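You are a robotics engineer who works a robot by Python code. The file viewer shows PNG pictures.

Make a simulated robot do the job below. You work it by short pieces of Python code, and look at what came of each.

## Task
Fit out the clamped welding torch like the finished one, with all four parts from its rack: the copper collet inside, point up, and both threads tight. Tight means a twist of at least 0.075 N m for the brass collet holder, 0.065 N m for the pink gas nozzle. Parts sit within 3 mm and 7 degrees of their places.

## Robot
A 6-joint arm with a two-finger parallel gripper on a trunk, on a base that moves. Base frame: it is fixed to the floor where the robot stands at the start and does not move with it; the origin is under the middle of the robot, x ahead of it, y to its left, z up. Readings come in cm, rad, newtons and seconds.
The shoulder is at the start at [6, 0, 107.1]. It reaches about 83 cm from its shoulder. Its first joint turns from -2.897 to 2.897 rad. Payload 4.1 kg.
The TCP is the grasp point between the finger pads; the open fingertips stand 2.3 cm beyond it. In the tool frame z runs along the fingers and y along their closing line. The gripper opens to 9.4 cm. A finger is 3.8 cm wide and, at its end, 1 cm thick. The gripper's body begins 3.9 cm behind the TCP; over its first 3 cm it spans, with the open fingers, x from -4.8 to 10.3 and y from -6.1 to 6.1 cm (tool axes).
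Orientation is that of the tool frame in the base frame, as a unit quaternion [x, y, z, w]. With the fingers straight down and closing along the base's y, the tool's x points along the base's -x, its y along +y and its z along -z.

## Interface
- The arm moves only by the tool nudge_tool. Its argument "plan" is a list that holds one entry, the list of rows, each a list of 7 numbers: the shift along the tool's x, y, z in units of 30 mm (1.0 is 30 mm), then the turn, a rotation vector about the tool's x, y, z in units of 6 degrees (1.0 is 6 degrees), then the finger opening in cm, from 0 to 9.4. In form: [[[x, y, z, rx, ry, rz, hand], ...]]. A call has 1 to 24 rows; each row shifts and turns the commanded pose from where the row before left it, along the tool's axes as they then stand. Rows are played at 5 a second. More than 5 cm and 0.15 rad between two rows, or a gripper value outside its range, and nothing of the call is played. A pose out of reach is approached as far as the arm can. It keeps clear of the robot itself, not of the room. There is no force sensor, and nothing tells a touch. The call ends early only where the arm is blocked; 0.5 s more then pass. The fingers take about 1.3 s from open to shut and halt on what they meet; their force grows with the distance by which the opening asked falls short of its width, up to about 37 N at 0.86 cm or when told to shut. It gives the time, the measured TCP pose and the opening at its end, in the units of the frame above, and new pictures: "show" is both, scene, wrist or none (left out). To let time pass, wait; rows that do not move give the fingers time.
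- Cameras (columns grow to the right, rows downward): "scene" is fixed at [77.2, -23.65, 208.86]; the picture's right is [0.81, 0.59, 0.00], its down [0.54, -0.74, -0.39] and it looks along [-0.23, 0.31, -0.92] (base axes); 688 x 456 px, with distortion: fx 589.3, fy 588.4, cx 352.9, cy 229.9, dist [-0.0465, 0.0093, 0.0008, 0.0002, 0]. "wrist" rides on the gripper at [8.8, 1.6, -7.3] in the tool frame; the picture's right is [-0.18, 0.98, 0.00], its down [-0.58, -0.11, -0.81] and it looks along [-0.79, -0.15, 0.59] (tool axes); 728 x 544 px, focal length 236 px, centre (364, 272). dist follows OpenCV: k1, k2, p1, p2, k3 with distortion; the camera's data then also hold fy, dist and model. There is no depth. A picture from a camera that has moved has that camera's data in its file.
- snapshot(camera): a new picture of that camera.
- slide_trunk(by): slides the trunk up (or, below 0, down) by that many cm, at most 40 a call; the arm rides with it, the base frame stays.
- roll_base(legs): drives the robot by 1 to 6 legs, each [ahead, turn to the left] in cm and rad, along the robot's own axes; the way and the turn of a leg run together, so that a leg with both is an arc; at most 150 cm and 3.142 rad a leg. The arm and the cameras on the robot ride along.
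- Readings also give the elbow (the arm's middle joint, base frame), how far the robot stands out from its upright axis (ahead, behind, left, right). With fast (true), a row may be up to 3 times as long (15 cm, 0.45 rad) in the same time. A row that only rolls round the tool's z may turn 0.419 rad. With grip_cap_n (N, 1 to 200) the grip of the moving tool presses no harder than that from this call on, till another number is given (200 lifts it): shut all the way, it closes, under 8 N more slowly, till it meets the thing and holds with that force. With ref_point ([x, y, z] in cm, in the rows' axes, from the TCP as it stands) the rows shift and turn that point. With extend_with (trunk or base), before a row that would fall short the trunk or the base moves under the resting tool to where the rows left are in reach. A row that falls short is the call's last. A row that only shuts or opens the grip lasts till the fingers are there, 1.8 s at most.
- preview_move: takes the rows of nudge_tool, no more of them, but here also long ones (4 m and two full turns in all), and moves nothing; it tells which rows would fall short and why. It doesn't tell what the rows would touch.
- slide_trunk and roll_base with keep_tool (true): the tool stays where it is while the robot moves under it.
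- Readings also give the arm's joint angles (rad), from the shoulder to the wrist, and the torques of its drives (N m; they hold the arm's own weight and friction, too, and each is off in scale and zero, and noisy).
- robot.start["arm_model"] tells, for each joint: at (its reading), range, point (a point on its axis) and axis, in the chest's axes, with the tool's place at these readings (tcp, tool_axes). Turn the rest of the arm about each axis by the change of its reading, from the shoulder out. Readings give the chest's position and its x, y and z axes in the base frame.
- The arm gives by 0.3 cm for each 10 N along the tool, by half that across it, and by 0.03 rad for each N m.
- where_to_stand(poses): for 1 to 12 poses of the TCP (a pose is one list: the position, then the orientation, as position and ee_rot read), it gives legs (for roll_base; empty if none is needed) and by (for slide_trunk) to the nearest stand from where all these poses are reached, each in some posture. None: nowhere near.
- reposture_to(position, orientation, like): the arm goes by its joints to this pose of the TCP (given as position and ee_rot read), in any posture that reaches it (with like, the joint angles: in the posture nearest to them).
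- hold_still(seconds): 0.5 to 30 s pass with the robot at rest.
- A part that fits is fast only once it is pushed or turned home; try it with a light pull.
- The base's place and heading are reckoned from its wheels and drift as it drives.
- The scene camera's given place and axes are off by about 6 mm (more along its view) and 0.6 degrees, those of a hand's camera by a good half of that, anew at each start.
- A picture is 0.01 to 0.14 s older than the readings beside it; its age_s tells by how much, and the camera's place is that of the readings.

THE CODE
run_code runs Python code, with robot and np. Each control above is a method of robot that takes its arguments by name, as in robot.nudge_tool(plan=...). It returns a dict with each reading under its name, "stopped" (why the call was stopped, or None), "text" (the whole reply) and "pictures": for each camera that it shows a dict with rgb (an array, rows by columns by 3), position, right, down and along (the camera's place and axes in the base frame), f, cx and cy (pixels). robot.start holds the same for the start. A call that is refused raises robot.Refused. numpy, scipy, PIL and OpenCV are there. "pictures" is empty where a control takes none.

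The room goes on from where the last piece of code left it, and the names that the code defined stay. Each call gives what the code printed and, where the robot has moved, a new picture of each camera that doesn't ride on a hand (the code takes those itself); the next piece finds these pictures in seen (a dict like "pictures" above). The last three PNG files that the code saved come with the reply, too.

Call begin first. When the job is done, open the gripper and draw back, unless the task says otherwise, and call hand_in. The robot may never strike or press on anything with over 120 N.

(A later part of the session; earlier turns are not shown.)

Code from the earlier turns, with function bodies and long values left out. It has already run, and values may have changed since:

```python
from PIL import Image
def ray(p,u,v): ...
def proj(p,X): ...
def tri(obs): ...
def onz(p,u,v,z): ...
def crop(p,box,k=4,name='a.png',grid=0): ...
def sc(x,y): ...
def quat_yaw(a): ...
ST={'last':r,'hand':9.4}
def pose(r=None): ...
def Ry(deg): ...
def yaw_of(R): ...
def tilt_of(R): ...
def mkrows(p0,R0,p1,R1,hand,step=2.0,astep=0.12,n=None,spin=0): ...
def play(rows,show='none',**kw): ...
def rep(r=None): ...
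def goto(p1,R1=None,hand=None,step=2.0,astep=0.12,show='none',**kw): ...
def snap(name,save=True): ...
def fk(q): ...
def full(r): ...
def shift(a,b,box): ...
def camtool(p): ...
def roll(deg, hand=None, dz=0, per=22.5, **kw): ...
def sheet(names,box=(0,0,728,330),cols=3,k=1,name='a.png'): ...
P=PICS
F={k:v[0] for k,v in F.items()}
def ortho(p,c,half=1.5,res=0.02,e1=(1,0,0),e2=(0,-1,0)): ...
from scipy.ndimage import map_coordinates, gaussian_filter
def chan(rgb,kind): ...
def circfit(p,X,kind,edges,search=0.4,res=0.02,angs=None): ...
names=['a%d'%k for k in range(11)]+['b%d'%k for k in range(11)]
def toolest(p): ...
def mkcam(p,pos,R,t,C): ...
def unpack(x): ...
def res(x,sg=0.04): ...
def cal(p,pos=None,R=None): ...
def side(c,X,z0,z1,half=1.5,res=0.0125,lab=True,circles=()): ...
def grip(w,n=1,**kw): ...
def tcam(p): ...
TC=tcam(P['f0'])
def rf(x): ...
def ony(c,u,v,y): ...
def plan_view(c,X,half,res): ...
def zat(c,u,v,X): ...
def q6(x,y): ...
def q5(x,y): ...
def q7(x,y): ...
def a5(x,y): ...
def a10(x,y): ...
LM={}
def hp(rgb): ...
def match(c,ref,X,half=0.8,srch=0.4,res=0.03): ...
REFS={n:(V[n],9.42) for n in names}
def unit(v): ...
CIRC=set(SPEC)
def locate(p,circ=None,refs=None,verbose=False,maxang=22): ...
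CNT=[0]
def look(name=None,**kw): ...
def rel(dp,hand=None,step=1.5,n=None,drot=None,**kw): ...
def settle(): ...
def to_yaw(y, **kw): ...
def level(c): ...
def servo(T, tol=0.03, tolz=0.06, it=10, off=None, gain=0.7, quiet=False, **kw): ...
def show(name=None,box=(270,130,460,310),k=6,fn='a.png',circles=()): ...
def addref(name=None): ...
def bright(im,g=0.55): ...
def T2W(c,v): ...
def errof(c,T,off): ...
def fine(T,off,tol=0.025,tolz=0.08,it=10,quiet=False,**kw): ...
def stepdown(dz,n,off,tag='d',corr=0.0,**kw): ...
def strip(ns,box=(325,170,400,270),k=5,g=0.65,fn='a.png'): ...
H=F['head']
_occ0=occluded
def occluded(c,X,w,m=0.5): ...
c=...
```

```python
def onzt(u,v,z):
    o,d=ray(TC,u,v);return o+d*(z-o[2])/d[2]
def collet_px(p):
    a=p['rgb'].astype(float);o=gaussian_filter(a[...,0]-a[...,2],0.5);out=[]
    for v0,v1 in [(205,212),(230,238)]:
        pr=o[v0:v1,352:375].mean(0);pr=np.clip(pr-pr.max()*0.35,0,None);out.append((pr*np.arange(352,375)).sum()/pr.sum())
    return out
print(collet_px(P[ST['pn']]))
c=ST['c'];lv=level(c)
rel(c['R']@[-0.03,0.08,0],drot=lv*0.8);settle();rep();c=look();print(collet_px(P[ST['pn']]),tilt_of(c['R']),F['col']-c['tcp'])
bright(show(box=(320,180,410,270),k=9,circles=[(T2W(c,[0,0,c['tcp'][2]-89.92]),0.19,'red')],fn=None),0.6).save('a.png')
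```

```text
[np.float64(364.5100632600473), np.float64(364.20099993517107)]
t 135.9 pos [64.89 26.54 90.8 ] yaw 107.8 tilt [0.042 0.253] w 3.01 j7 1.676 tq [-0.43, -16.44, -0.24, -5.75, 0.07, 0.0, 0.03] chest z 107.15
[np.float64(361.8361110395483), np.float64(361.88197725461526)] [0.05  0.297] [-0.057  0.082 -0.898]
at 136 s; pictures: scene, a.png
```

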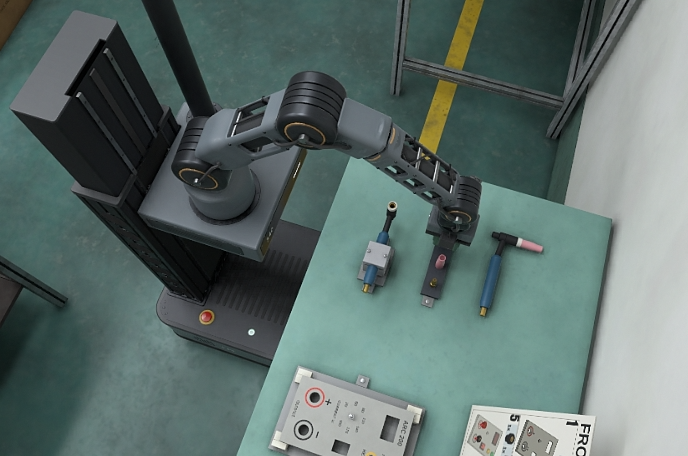

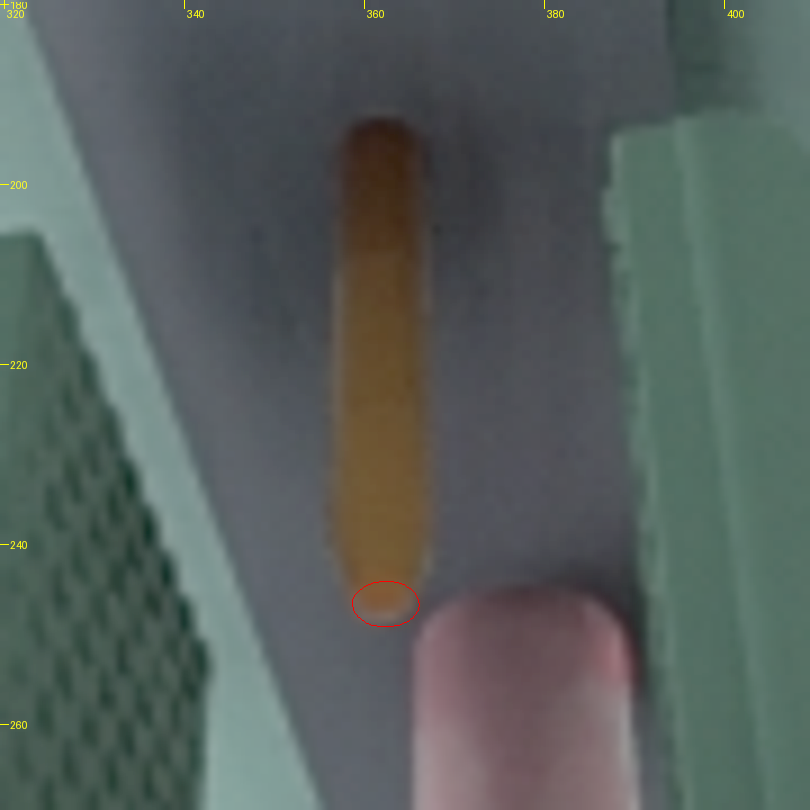

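```python
CIRC.discard('col')
grip(1.2);grip(0,grip_cap_n=15);settle();rep();c=look('col_g')
rel([0,0,1.5],step=0.3);rel([0,0,3],step=1);settle();rep();c=look('col_up')
strip(['col_g','col_up'],box=(320,150,410,280),k=8,g=0.6)
for z in [5,5.5,6,6.5]: print(z,proj(TC,[0.28,0,z]))
```

```text
t 139.2 pos [64.88 26.57 90.85] yaw 107.8 tilt [0.16  0.025] w 0.48 j7 1.682 tq [-0.69, -16.21, -0.02, -5.79, 0.12, -0.09, 0.01] chest z 107.15
t 142.1 pos [64.84 26.68 95.47] yaw 107.8 tilt [0.16  0.025] w 0.48 j7 1.684 tq [-0.48, -15.59, -0.1, -6.1, 0.07, -0.01, 0.02] chest z 107.15
5 [361.392 193.416]
5.5 [361.4   188.506]
6 [361.407 183.792]
6.5 [361.414 179.262]
at 142 s; pictures: scene, a.png
```

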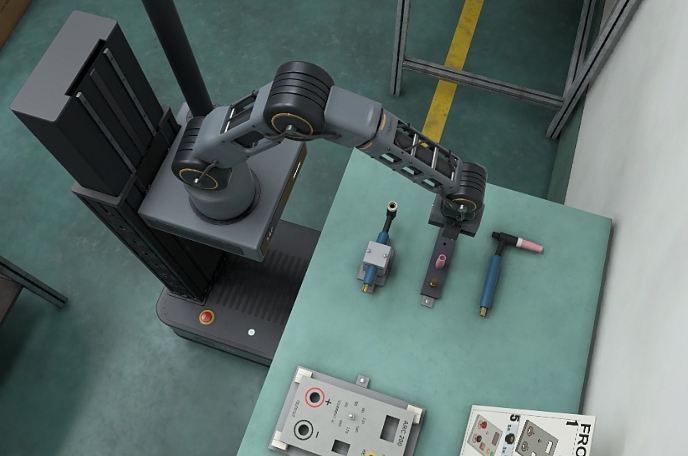

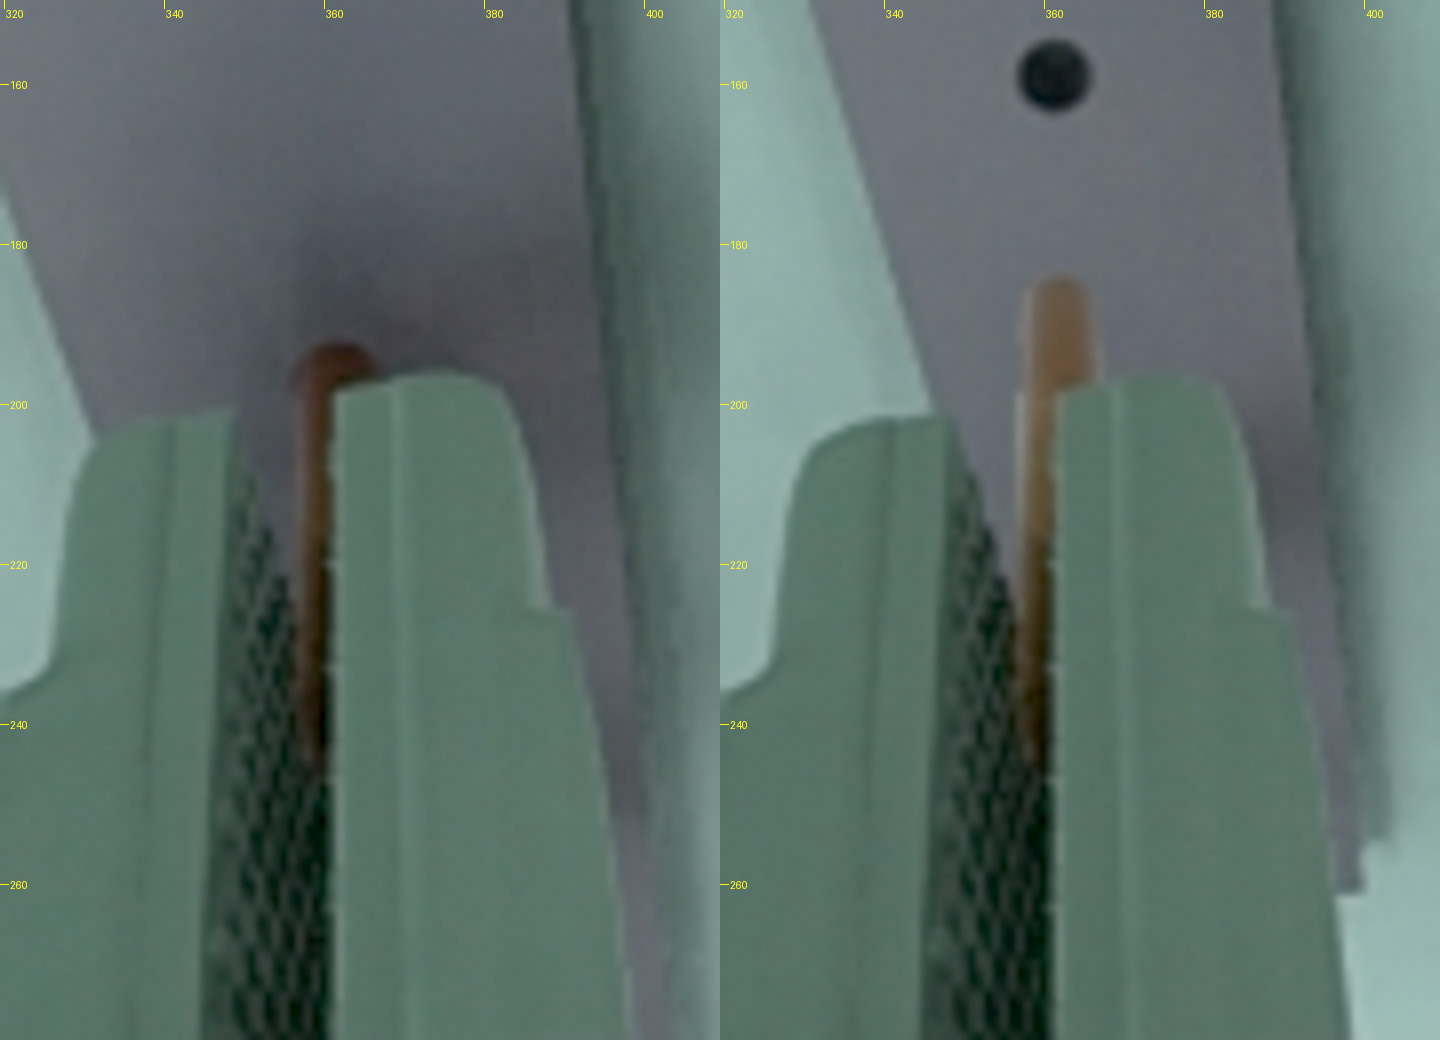

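```python
offc=[0.07,0,5.87]
goto([64.8,26.7,104],108);to_yaw(228);goto([*H[:2],104],228);goto([*H[:2],101.3],228,step=1);rep()
c,e=fine([*H[:2],100.65],offc,tol=0.05,tolz=0.12,it=8)
locate(P[ST['pn']],verbose=True)
bright(show(box=(310,130,420,250),k=8,circles=[(H,0.5,'cyan'),(T2W(c,offc),0.28,'red')],fn=None),0.7).save('a.png')
```

```text
t 148.0 pos [ 52.1   24.06 101.6 ] yaw 228.3 tilt [-0.187  0.418] w 0.48 j7 -0.354 tq [-0.2, -10.36, -0.16, -6.01, 0.07, -0.07, 0.01] chest z 107.15
  err [ 0.011  0.014 -0.924] n 14 tilt [-0.198  0.433] w 0.48
  err [ 0.001  0.027 -0.002] n 14 tilt [ 0.099 -0.011] w 0.48
    hex1:b6 [-0.281 -0.071] 0.29
    hex2:b6 [-0.162  0.095] 0.3
    cfr:b6 [-0.116 -0.231] 0.3
    cfl:b6 [-0.585  0.143] 0.29
    cnr:b6 [ 0.272 -0.045] 0.28
    plate:b6 [0.001 0.269] 0.24
    bscrew:b6 [ 0.115 -0.04 ] 0.25
    tab:b6 [0.054 0.104] 0.25
    sB:b6 [0.125 0.056] 0.27
    r4:b6 [-0.106  0.018] 0.27
    r3:b6 [ 0.213 -0.539] 0.27
    tB1:b6 [ 0.153 -0.059] 0.27
    hol [ 0.015 -0.023] 0.12
    noz [0.003 0.013] 0.12
at 150 s; pictures: scene, a.png
```

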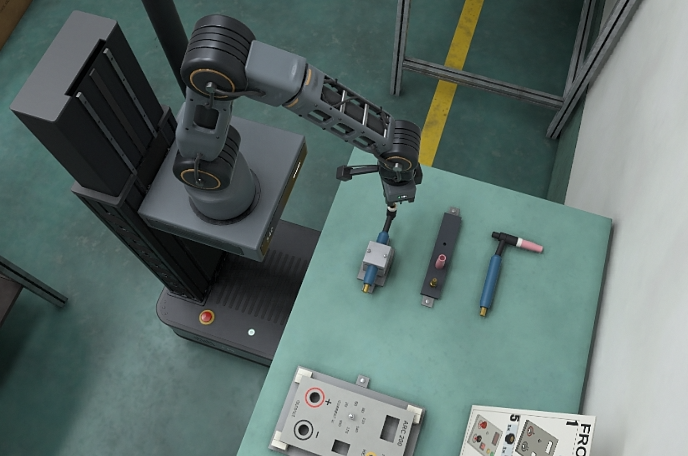

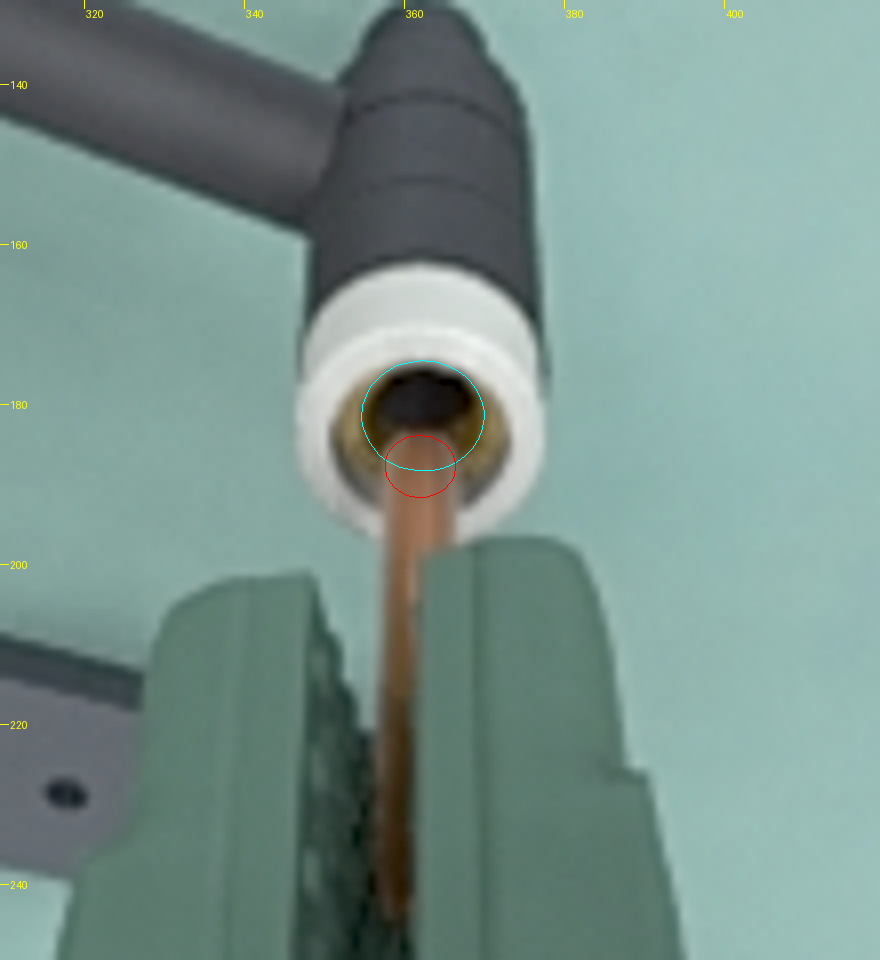

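```python
ns=stepdown(0.55,4,offc,corr=0.6)
ns+=stepdown(0.2,4,offc,corr=0.4);strip(ns[1::2],box=(325,160,400,280))
```

```text
s48 z 100.048 exy [0.021 0.036] tilt [0.118 0.035] w 0.48 [-0.32, -10.63, -0.21, -5.94, 0.08, 0.05, 0.02]
s49 z 99.528 exy [0.101 0.073] tilt [ 0.114 -0.003] w 0.48 [-0.23, -10.32, 0.0, -5.74, 0.07, 0.02, 0.05]
s50 z 98.994 exy [-0.011 -0.013] tilt [ 0.138 -0.007] w 0.48 [-0.37, -10.49, -0.3, -5.69, 0.07, 0.05, 0.04]
s51 z 98.404 exy [-0.008 -0.02 ] tilt [0.131 0.017] w 0.48 [-0.39, -10.9, -0.1, -5.69, 0.04, 0.02, 0.05]
s52 z 98.266 exy [-0.02   0.013] tilt [0.163 0.027] w 0.48 [-0.37, -10.94, -0.1, -5.52, 0.07, 0.04, 0.02]
s53 z 98.100 exy [-0.02   0.006] tilt [0.154 0.007] w 0.48 [-0.49, -10.66, -0.26, -5.63, 0.04, 0.04, 0.04]
s54 z 97.893 exy [-0.016  0.004] tilt [0.169 0.042] w 0.48 [-0.39, -10.61, -0.28, -5.66, 0.04, 0.02, 0.03]
s55 z 97.685 exy [-0.073 -0.003] tilt [0.126 0.033] w 0.48 [-0.19, -10.8, -0.32, -5.91, 0.05, -0.1, 0.05]
at 158 s; pictures: scene, a.png
```

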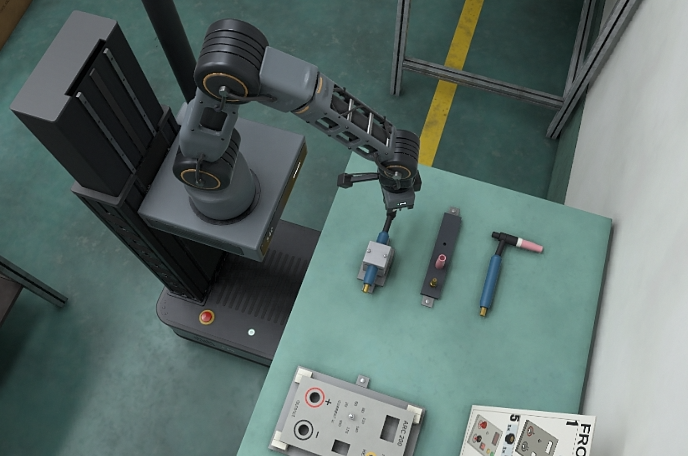

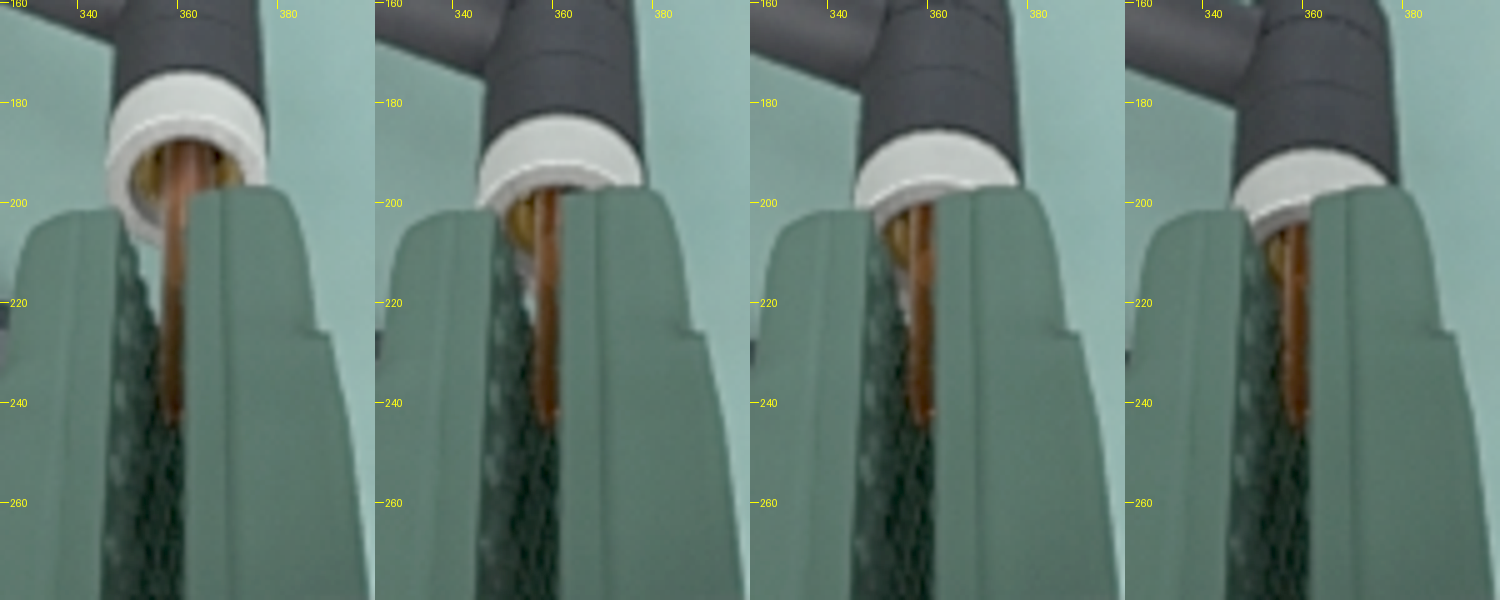

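```python
ns=[]
for i in range(5):
    z0=ST['c']['tcp'][2]
    if z0<96.98: break
    ns+=stepdown(0.17,1,offc,corr=0.4)
    if z0-ST['c']['tcp'][2]<0.03 and len(ns)>1 and ST['last']['joint torques'][1]>-9.9: break
strip(ns[-4:],box=(325,160,400,280))
```

```text
s56 z 97.525 exy [-0.059 -0.011] tilt [0.157 0.041] w 0.47 [0.02, -10.48, -0.06, -5.65, 0.04, 0.0, 0.05]
s57 z 97.292 exy [-0.08  -0.052] tilt [ 0.036 -0.041] w 0.48 [-0.46, -11.39, -0.3, -6.38, 0.03, -0.45, 0.04]
s58 z 97.172 exy [-0.029 -0.016] tilt [0.208 0.034] w 0.48 [-0.23, -10.53, -0.22, -5.39, 0.0, 0.12, 0.04]
s59 z 97.060 exy [-0.023 -0.019] tilt [0.186 0.029] w 0.48 [-0.55, -10.87, -0.18, -5.33, 0.11, 0.04, 0.0]
s60 z 96.962 exy [0.005 0.01 ] tilt [0.322 0.122] w 0.48 [-0.38, -10.34, -0.36, -4.61, 0.06, 0.41, 0.02]
at 163 s; pictures: scene, a.png
```

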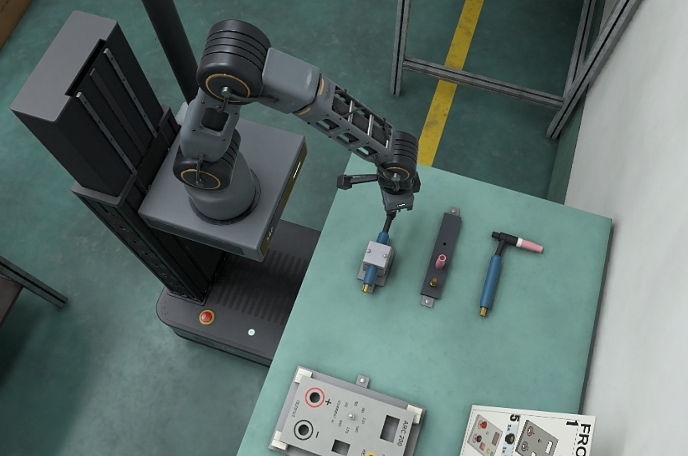

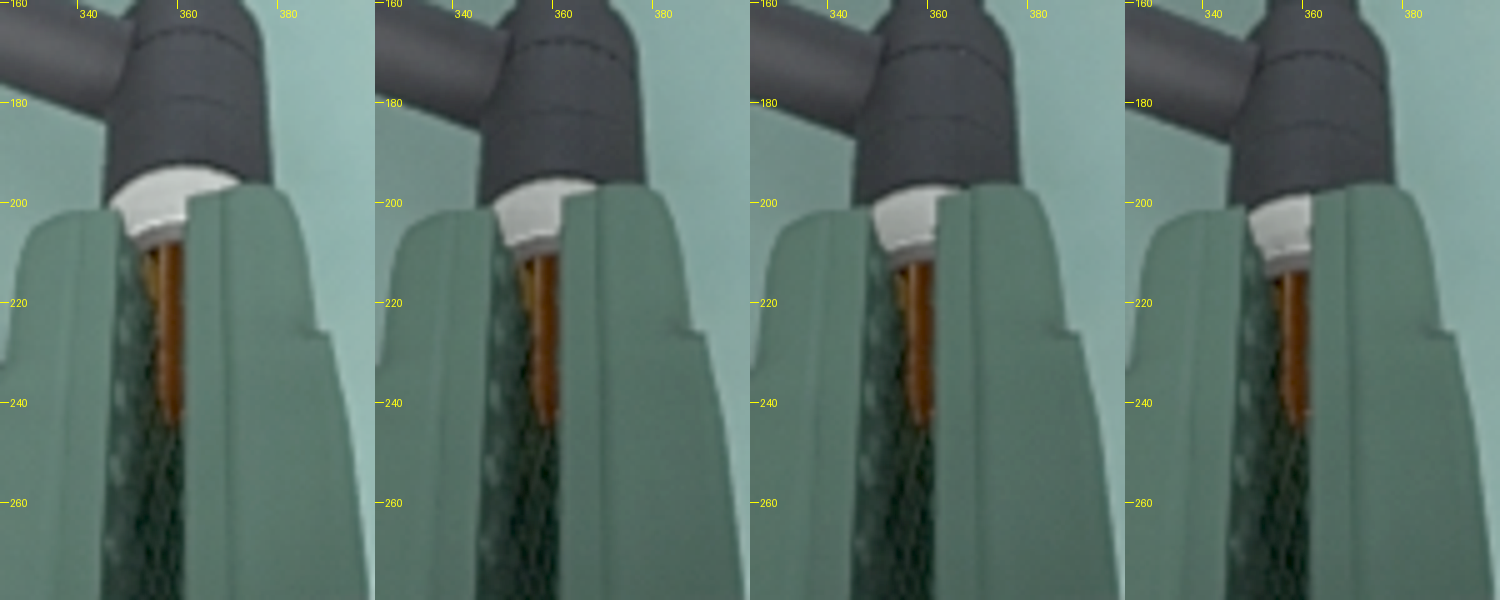

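```python
rel([0.04,0.01,0]);grip(1.0);grip(2.5);grip(6);rel([0,0,2.3],step=0.6);settle();rep()
c1=look('cin1');to_yaw(138);settle();c2=look('cin2');to_yaw(318);settle();c3=look('cin3')
print(c1['n'],c2['n'],c3['n'])
Image.fromarray(np.hstack([side(c,H,92.5,97.5,res=0.008) for c in (c1,c2,c3)])).save('a.png')
```

```text
t 168.4 pos [52.19 24.2  99.08] yaw 227.8 tilt [0.058 0.151] w 5.99 j7 -0.337 tq [-0.47, -10.13, 0.04, -5.63, 0.06, 0.02, 0.01] chest z 107.15
19 13 8
at 173 s; pictures: scene, a.png
```

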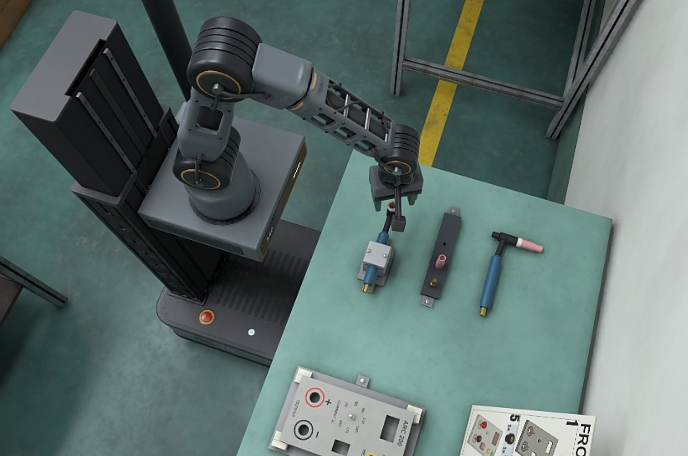

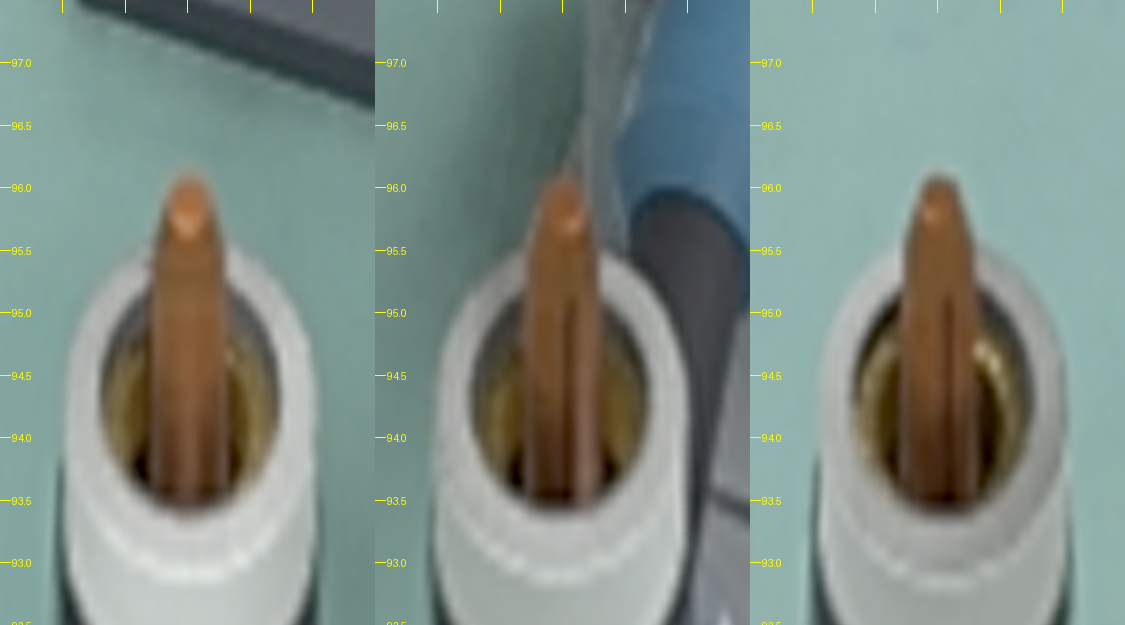

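```python
rel([0,0,2.5]);grip(3.4);to_yaw(288)
goto([*F['hol'][:2],101.5],288);goto([*F['hol'][:2],94.2],288,step=1);rep()
c,e=servo([*F['hol'][:2],93.8],tol=0.1,tolz=0.2,it=3)
locate(P[ST['pn']],verbose=True,maxang=35)
bright(show(box=(100,20,620,320),k=3,circles=[(F['hol'],0.36,'cyan'),(F['noz'],0.52,'cyan')]+[(LM[k],0.1,'red') for k in LM if not _occ0(c,LM[k],3.4,0)],fn=None),0.7).save('a.png')
```

```text
t 180.6 pos [67.72 17.33 94.22] yaw 287.7 tilt [-0.21   0.295] w 3.51 j7 -1.662 tq [-0.52, -16.26, -0.17, -5.61, 0.06, -0.06, 0.01] chest z 107.15
  err [ 0.119 -0.141 -0.474] sd [0.01  0.026 0.031] n 3 tilt [-0.232  0.356] yaw 287.7
  err [ 0.005 -0.024  0.01 ] sd [0.009 0.026 0.03 ] n 2 tilt [ 0.127 -0.201] yaw 287.6
    hol [-0.065  0.003] 0.12
    noz [ 0.071 -0.007] 0.12
at 182 s; pictures: scene, a.png
```

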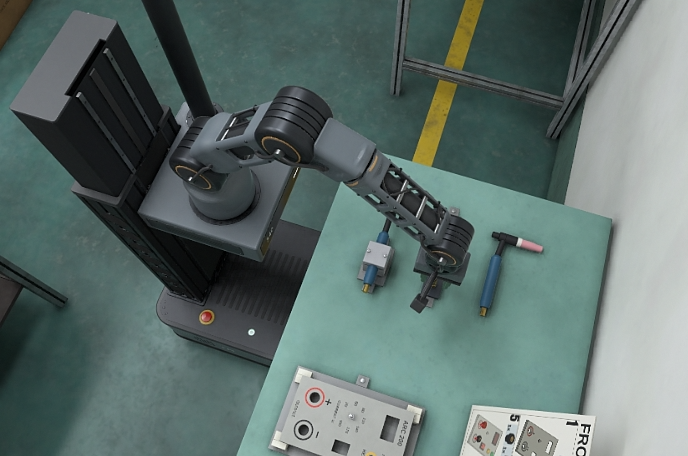

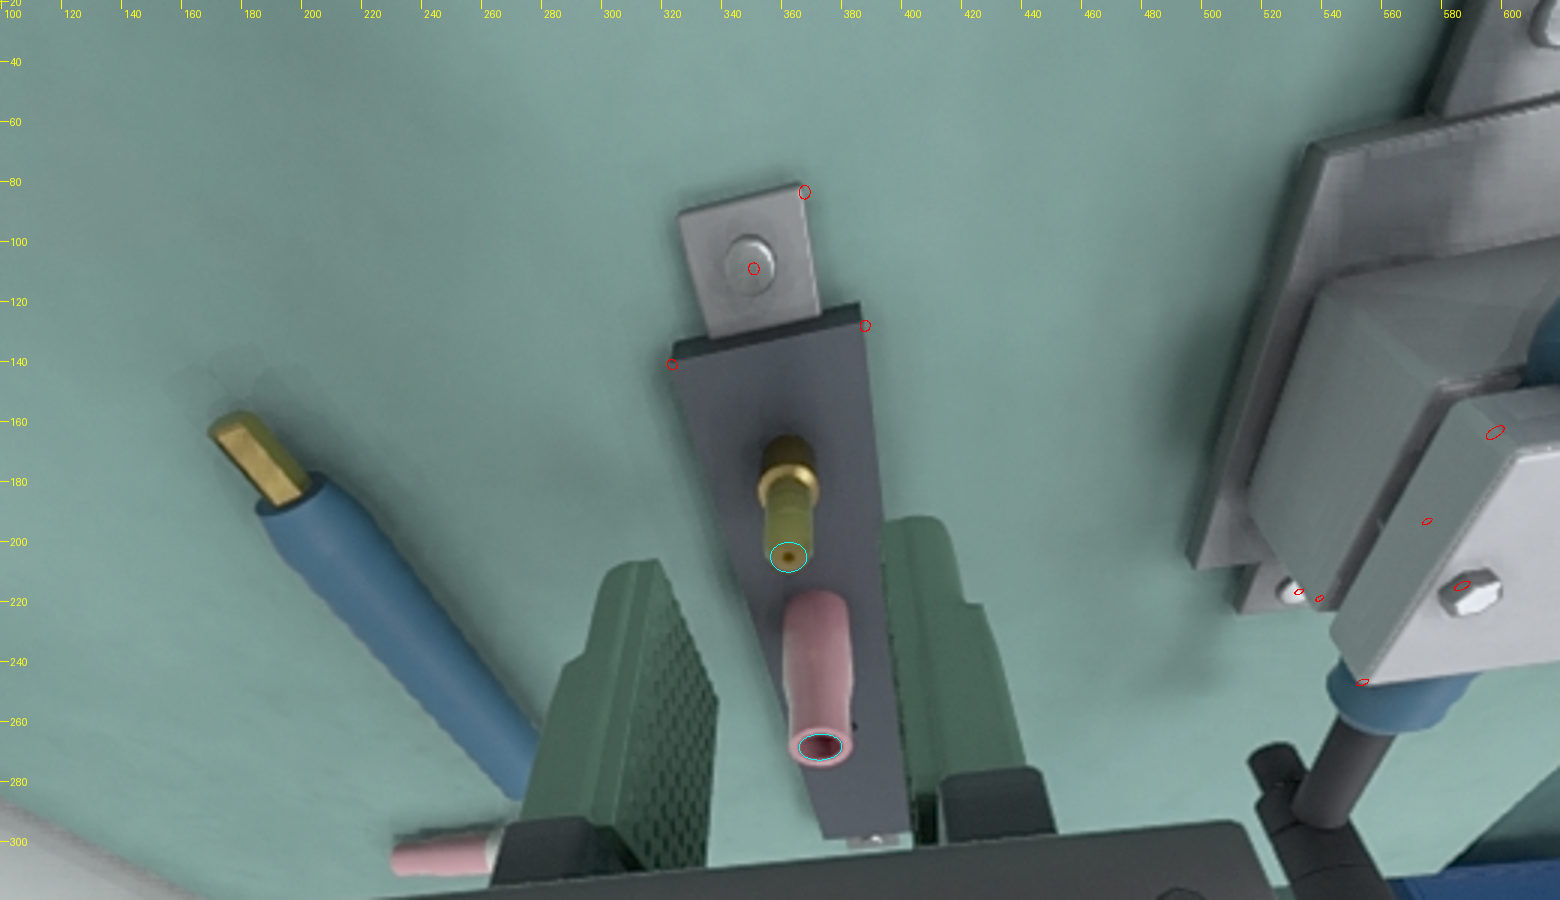

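```python
addref();refH=ST['pn'];LM_all=dict(LM)
LM={k:LM_all[k] for k in ['sB','r3','r4','tB1','cfr']}
rel([0,0,-2.0],step=0.6);settle();c=look();print(F['hol']-c['tcp'],c['n'],c['sd']);locate(P[ST['pn']],verbose=True);addref()
rel([0,0,-1.7],step=0.6)
c,e=fine([*F['hol'][:2],89.87],[0,0,1.2],tol=0.025,tolz=0.08,it=10)
locate(P[ST['pn']],verbose=True)
bright(show(box=(310,170,420,290),k=8,circles=[(F['hol'],0.36,'cyan'),([*F['hol'][:2],85.97],0.64,'cyan')],fn=None),0.55).save('a.png')
```

```text
[ 0.107  0.053 -2.265] 7 [0.006 0.01  0.012]
    sB:s62 [0.088 0.005] 0.25
    r3:s62 [0.118 0.684] 0.25
    r4:s62 [-0.177  0.431] 0.26
    tB1:s62 [ 0.036 -0.026] 0.24
    cfr:s62 [0.282 0.048] 0.29
    hol [-0.065 -0.141] 0.12
    noz [-0.004 -0.012] 0.12
  err [ 0.175  0.121 -0.218] n 5 tilt [ 0.187 -0.126] w 3.51
  err [ 0.011  0.011 -0.128] n 5 tilt [ 0.131 -0.091] w 3.51
  err [ 0.01   0.013 -0.128] n 5 tilt [ 0.106 -0.055] w 3.51
  err [-0.068 -0.055 -0.014] n 5 tilt [ 0.149 -0.14 ] w 3.51
  err [-0.066 -0.004  0.044] n 5 tilt [ 0.157 -0.134] w 3.51
  err [-0.008 -0.074  0.032] n 5 tilt [ 0.142 -0.137] w 3.51
  err [0.013 0.061 0.149] n 5 tilt [ 0.119 -0.079] w 3.51
  err [ 0.073 -0.027 -0.042] n 5 tilt [ 0.211 -0.147] w 3.51
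  err [-0.062 -0.007 -0.039] n 5 tilt [ 0.121 -0.183] w 3.51
  err [-0.019  0.031  0.087] n 5 tilt [-0.346 -0.4  ] w 3.51
  err [-0.011  0.037 -0.016] n 5 tilt [ 0.138 -0.148] w 3.51
    sB:s63 [ 0.329 -0.022] 0.25
    r3:s63 [0.223 0.938] 0.26
    r4:s63 [-0.087  0.611] 0.27
    tB1:s63 [-0.069 -0.256] 0.24
    hol [-0.059 -0.058] 0.12
at 196 s; pictures: scene, a.png
```

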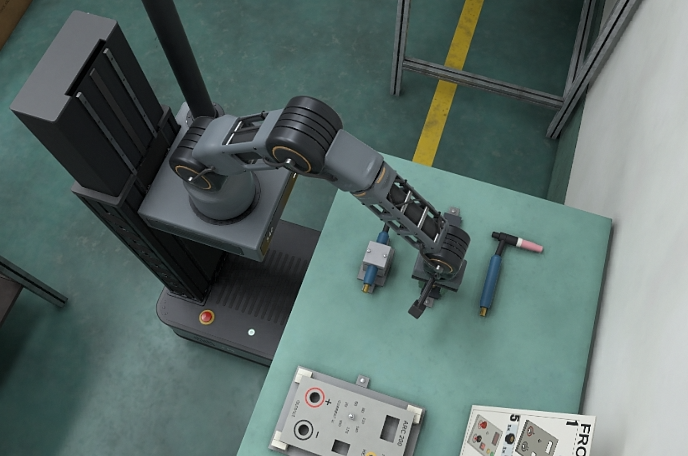

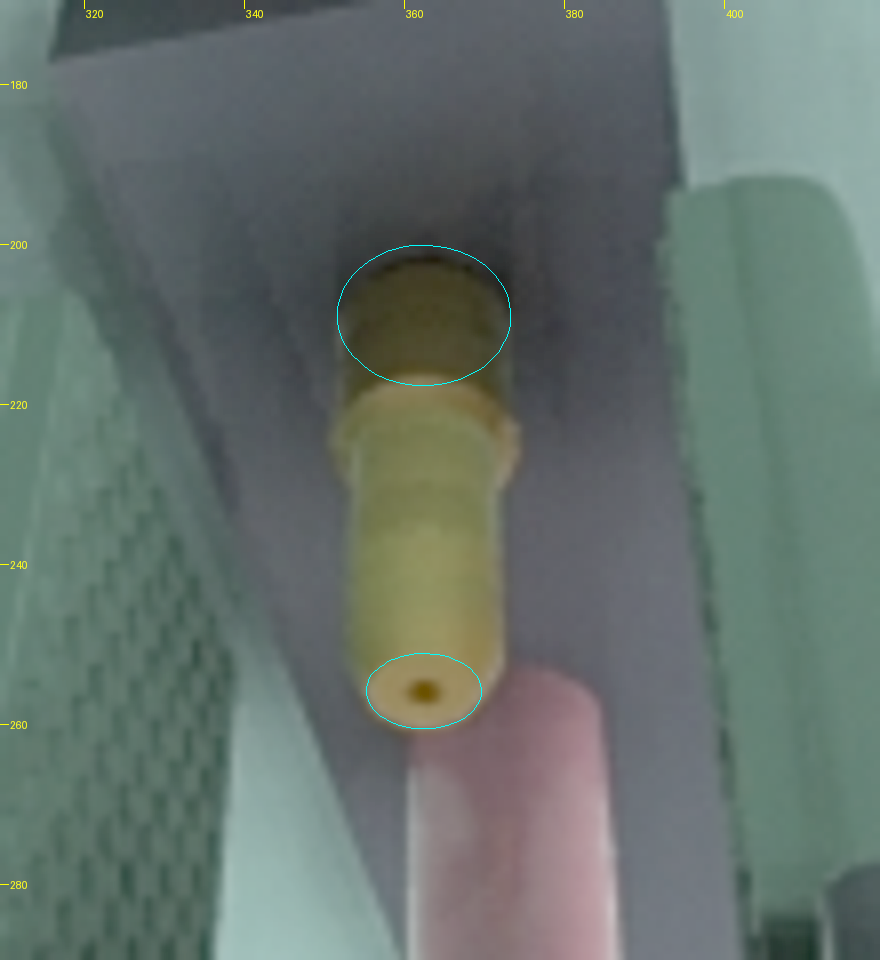

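```python
grip(1.6);grip(0,grip_cap_n=15);settle();rep();c=look('hol_g',circ=[]);print(c['R'].T@(F['hol']-c['tcp']),tilt_of(c['R']))
CIRC.discard('hol')
rel([0,0,1.5],step=0.3);rel([0,0,3.5],step=1);settle();rep();c=look('hol_up')
strip(['hol_g','hol_up'],box=(320,150,410,280),k=8,g=0.55)
for z in [3.9,4.3,4.7,4.9]: print(z,proj(TC,[0.48,0,z]),proj(TC,[0.64,0,z]))
```

```text
t 198.2 pos [68.01 17.16 89.96] yaw 287.7 tilt [ 0.185 -0.135] w 0.96 j7 -1.656 tq [-0.33, -16.54, -0.24, -5.77, 0.03, 0.0, 0.03] chest z 107.15
[-0.047 -0.012  0.387] [ 0.154 -0.163]
t 201.3 pos [67.94 17.18 94.83] yaw 287.7 tilt [ 0.185 -0.135] w 0.96 j7 -1.656 tq [-0.34, -15.59, -0.03, -5.92, 0.05, 0.0, 0.02] chest z 107.15
3.9 [360.697 202.156] [360.143 199.856]
4.3 [360.715 197.827] [360.172 195.527]
4.7 [360.733 193.646] [360.199 191.347]
4.9 [360.742 191.608] [360.213 189.311]
at 201 s; pictures: scene, a.png
```

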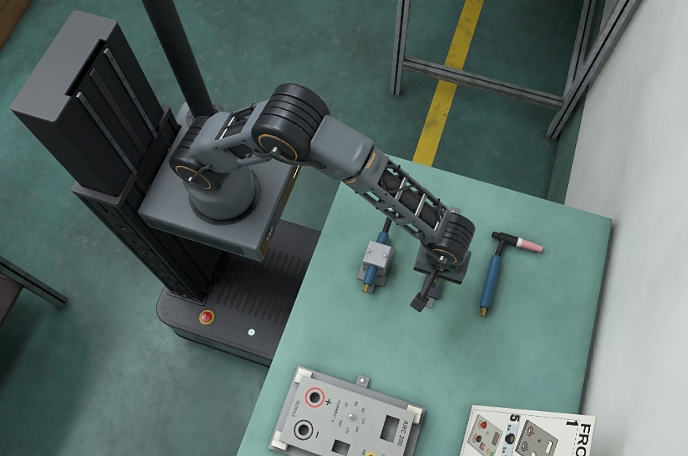

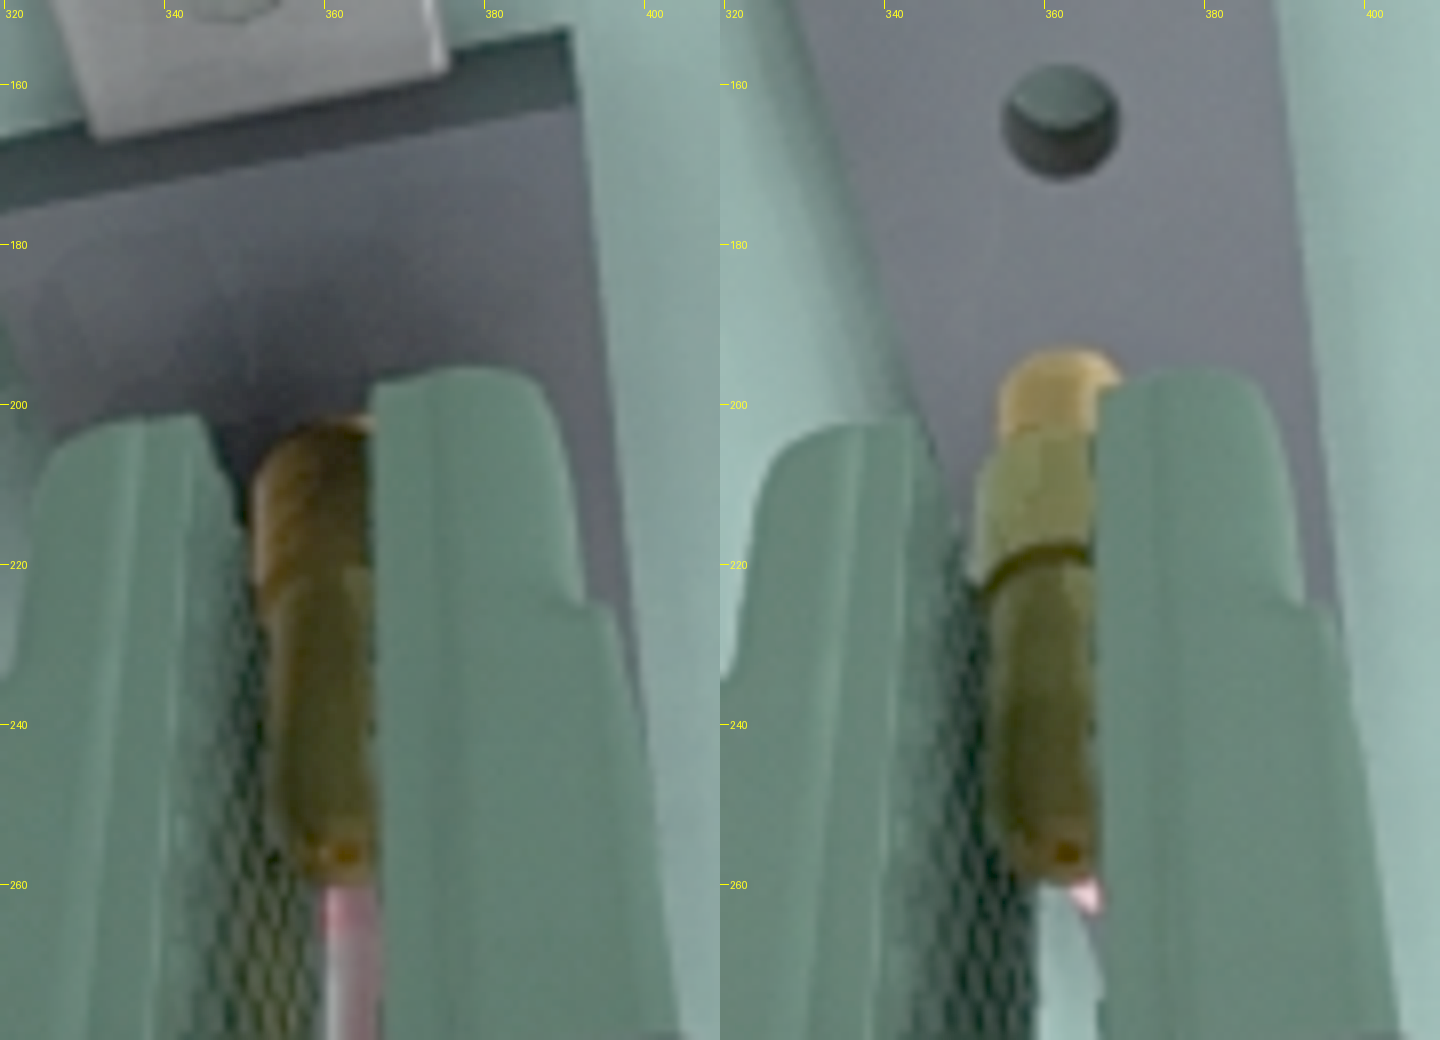

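```python
LM=dict(LM_all)
for k in list(REFS):
    if k not in names: del REFS[k]
tc=tcam(P['hol_up'])
for z in [0.28,0.33,0.38]:
    # ortho() looks along -z of its frame; the fit is symmetric, so it serves in the tool frame too
    print(circfit(tc,[0,0,z],'red',[(0.13,1)],search=0.2))
offh=[-0.04,0,4.93]
goto([67.9,17.2,104],288);to_yaw(228);goto([*H[:2],104],228);goto([*H[:2],101.9],228,step=1);rep()
c,e=fine([*H[:2],101.15],offh,tol=0.035,tolz=0.12,it=8)
locate(P[ST['pn']],verbose=True)
bright(show(box=(310,130,420,270),k=7,circles=[(H,0.5,'cyan'),(T2W(c,offh),0.45,'red')],fn=None),0.7).save('a.png')
```

```text
(array([-0.039,  0.113,  0.28 ]), array([364.769, 256.133]), np.float64(1.9287539720535278))
(array([-0.097,  0.1  ,  0.33 ]), array([364.725, 256.14 ]), np.float64(1.9173831939697266))
(array([-0.156,  0.092,  0.38 ]), array([364.776, 256.138]), np.float64(1.9065380096435547))
t 206.9 pos [ 52.14  24.16 102.06] yaw 227.8 tilt [0. 0.] w 0.96 j7 -0.339 tq [-0.51, -10.75, -0.25, -5.66, 0.04, -0.01, 0.1] chest z 107.15
  err [-0.112 -0.119 -0.888] n 13 tilt [-0.039 -0.011] w 0.96
  err [-0.019 -0.058 -0.053] n 13 tilt [-0.044 -0.012] w 0.96
  err [-0.104 -0.126 -0.153] n 13 tilt [-0.076  0.005] w 0.96
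  err [-0.054  0.013 -0.061] n 12 tilt [-0.051 -0.015] w 0.96
  err [ 0.022  0.07  -0.047] n 12 tilt [-0.053  0.003] w 0.96
  err [ 0.085 -0.013 -0.026] n 12 tilt [-0.057  0.   ] w 0.96
  err [-0.053 -0.011 -0.123] n 13 tilt [-0.062 -0.035] w 0.96
  err [-0.007  0.021 -0.011] n 13 tilt [-0.046 -0.012] w 0.96
    hex1:b6 [-0.273  0.021] 0.31
    hex2:b6 [-0.111  0.137] 0.31
    cfr:b6 [ 0.087 -0.218] 0.31
    cfl:b6 [-0.437  0.219] 0.31
    cnr:b6 [ 0.16  -0.008] 0.29
    plate:b6 [0.009 0.188] 0.25
    bscrew:b6 [ 0.08  -0.104] 0.26
    tab:b6 [0.051 0.118] 0.25
    sB:b7 [0.045 0.026] 0.27
    r4:b6 [0.251 0.064] 0.28
    r3:b7 [-0.568 -0.324] 0.28
    tB1:b7 [-0.129 -0.073] 0.27
    noz [ 0.146 -0.067] 0.12
at 215 s; pictures: scene, a.png
```

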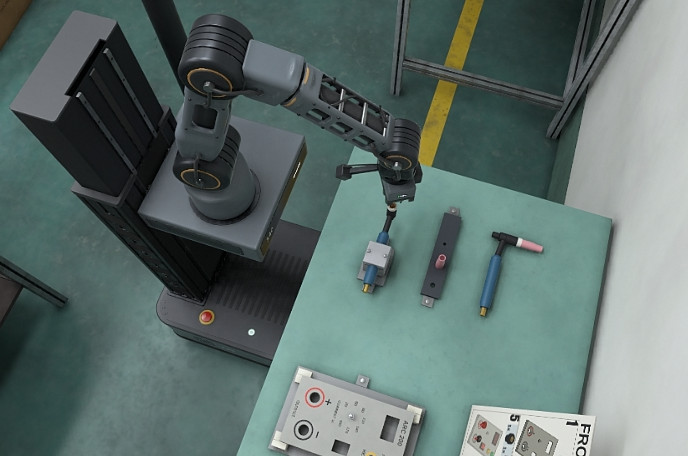

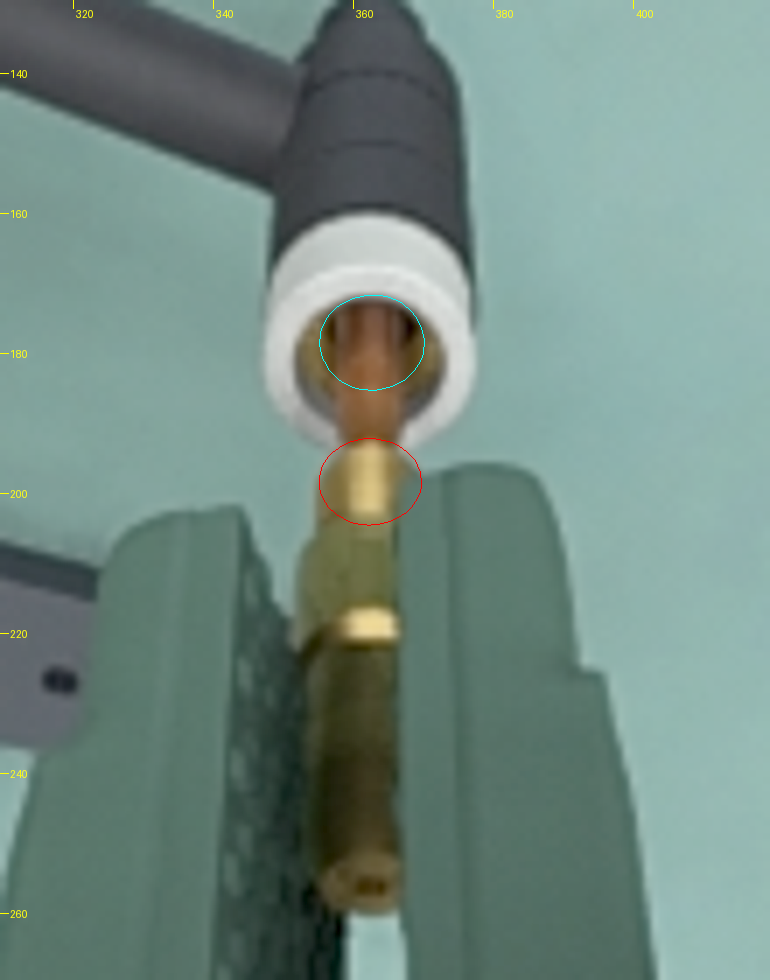

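```python
def descend(zmin,dz,off,corr=0.4,maxn=20,lag=0.2):
    # step down until zmin, or until the hand lags its command by `lag` (contact)
    ns=[];z0=ST['c']['tcp'][2];cmd=z0
    for i in range(maxn):
        if ST['c']['tcp'][2]<zmin+0.05: break
        ns+=stepdown(dz,1,off,corr=corr);cmd-=dz
        if ST['c']['tcp'][2]-cmd>lag: print('contact: lag %.2f'%(ST['c']['tcp'][2]-cmd));break
    return ns
ns=descend(99.3,0.25,offh)
strip(ns[-4:],box=(325,160,400,280))
```

```text
s83 z 100.893 exy [0.004 0.019] tilt [-0.045  0.024] w 0.96 [-0.24, -10.25, -0.1, -5.98, 0.06, 0.05, 0.02]
s84 z 100.727 exy [-0.033  0.042] tilt [-0.064  0.023] w 0.96 [-0.22, -10.15, -0.32, -5.89, 0.06, 0.02, 0.03]
s85 z 100.447 exy [ 0.069 -0.084] tilt [-0.033  0.05 ] w 0.96 [-0.56, -10.43, -0.15, -5.86, 0.07, 0.02, 0.04]
s86 z 100.231 exy [0.085 0.05 ] tilt [-0.012  0.047] w 0.96 [-0.49, -10.31, -0.15, -5.88, 0.04, 0.03, 0.03]
s87 z 99.828 exy [0.089 0.034] tilt [-0.006  0.061] w 0.96 [-0.64, -10.49, -0.13, -5.95, 0.06, 0.04, 0.02]
s88 z 99.621 exy [0.09  0.021] tilt [-0.037  0.034] w 0.96 [-0.48, -10.46, -0.26, -5.99, 0.03, 0.03, 0.04]
s89 z 99.310 exy [0.04  0.097] tilt [-0.02   0.026] w 0.96 [-0.52, -10.54, -0.16, -5.59, 0.05, 0.02, 0.04]
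at 222 s; pictures: scene, a.png
```

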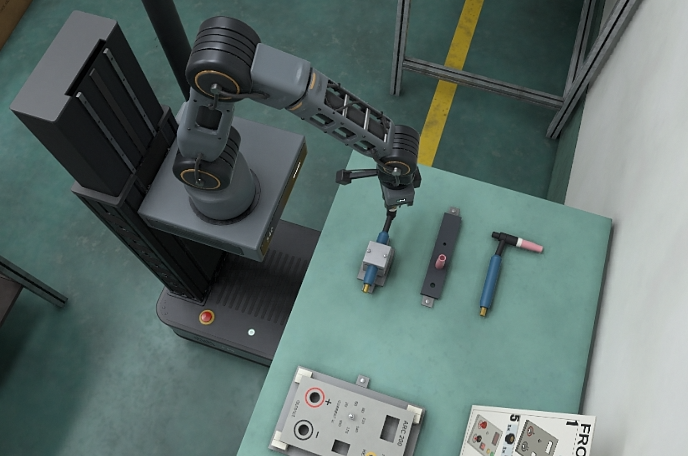

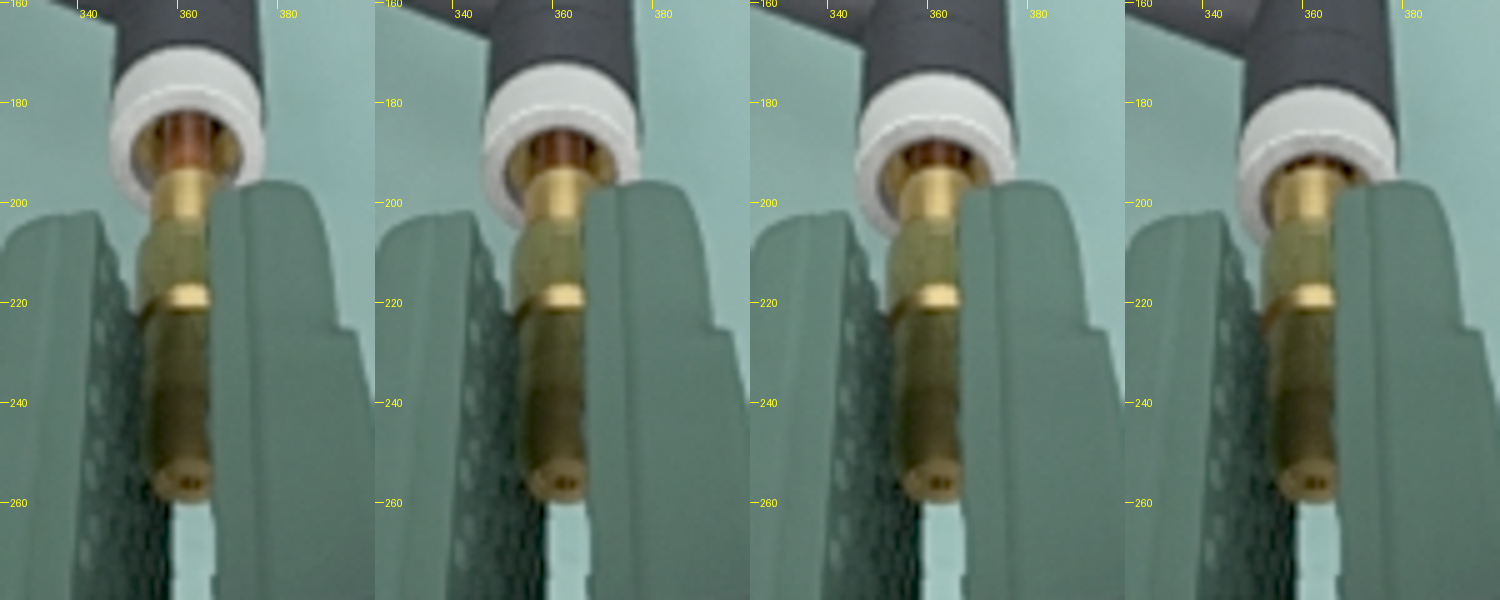

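```python
c,e=fine([*H[:2],99.2],offh,tol=0.03,tolz=0.1,it=8)
ns=descend(97.95,0.14,offh,corr=0.3,lag=0.2)
strip(ns[-4:],box=(325,160,400,280))
```

```text
err [ 0.036  0.093 -0.114] n 14 tilt [-0.019  0.039] w 0.96
  err [ 0.016 -0.049  0.005] n 14 tilt [-0.008  0.047] w 0.96
  err [ 0.016 -0.051  0.002] n 14 tilt [-0.012  0.057] w 0.96
  err [-0.051  0.019 -0.082] n 14 tilt [-0.009  0.034] w 0.96
  err [ 0.038  0.074 -0.074] n 14 tilt [-0.021  0.031] w 0.96
  err [-0.044  0.009 -0.064] n 14 tilt [-0.028  0.062] w 0.96
  err [-0.042  0.006 -0.146] n 14 tilt [-0.004  0.073] w 0.96
  err [ 0.023 -0.082 -0.028] n 14 tilt [-0.02   0.046] w 0.96
  err [ 0.018 -0.084 -0.032] n 14 tilt [-0.021  0.051] w 0.96
s99 z 99.118 exy [-0.038 -0.007] tilt [-0.017  0.064] w 0.96 [-0.56, -10.8, -0.16, -5.86, 0.1, 0.03, 0.01]
s100 z 98.999 exy [-0.11  -0.071] tilt [-0.02   0.028] w 0.96 [-0.46, -9.82, -0.16, -5.08, 0.08, -0.04, 0.02]
s101 z 98.990 exy [-0.105 -0.063] tilt [0.256 0.218] w 0.96 [-0.38, -8.85, -0.09, -3.88, 0.04, 0.3, 0.03]
s102 z 98.985 exy [-0.106 -0.067] tilt [0.346 0.239] w 0.96 [-0.4, -6.98, -0.15, -2.59, 0.01, 0.29, 0.05]
contact: lag 0.31
at 233 s; pictures: scene, a.png
```

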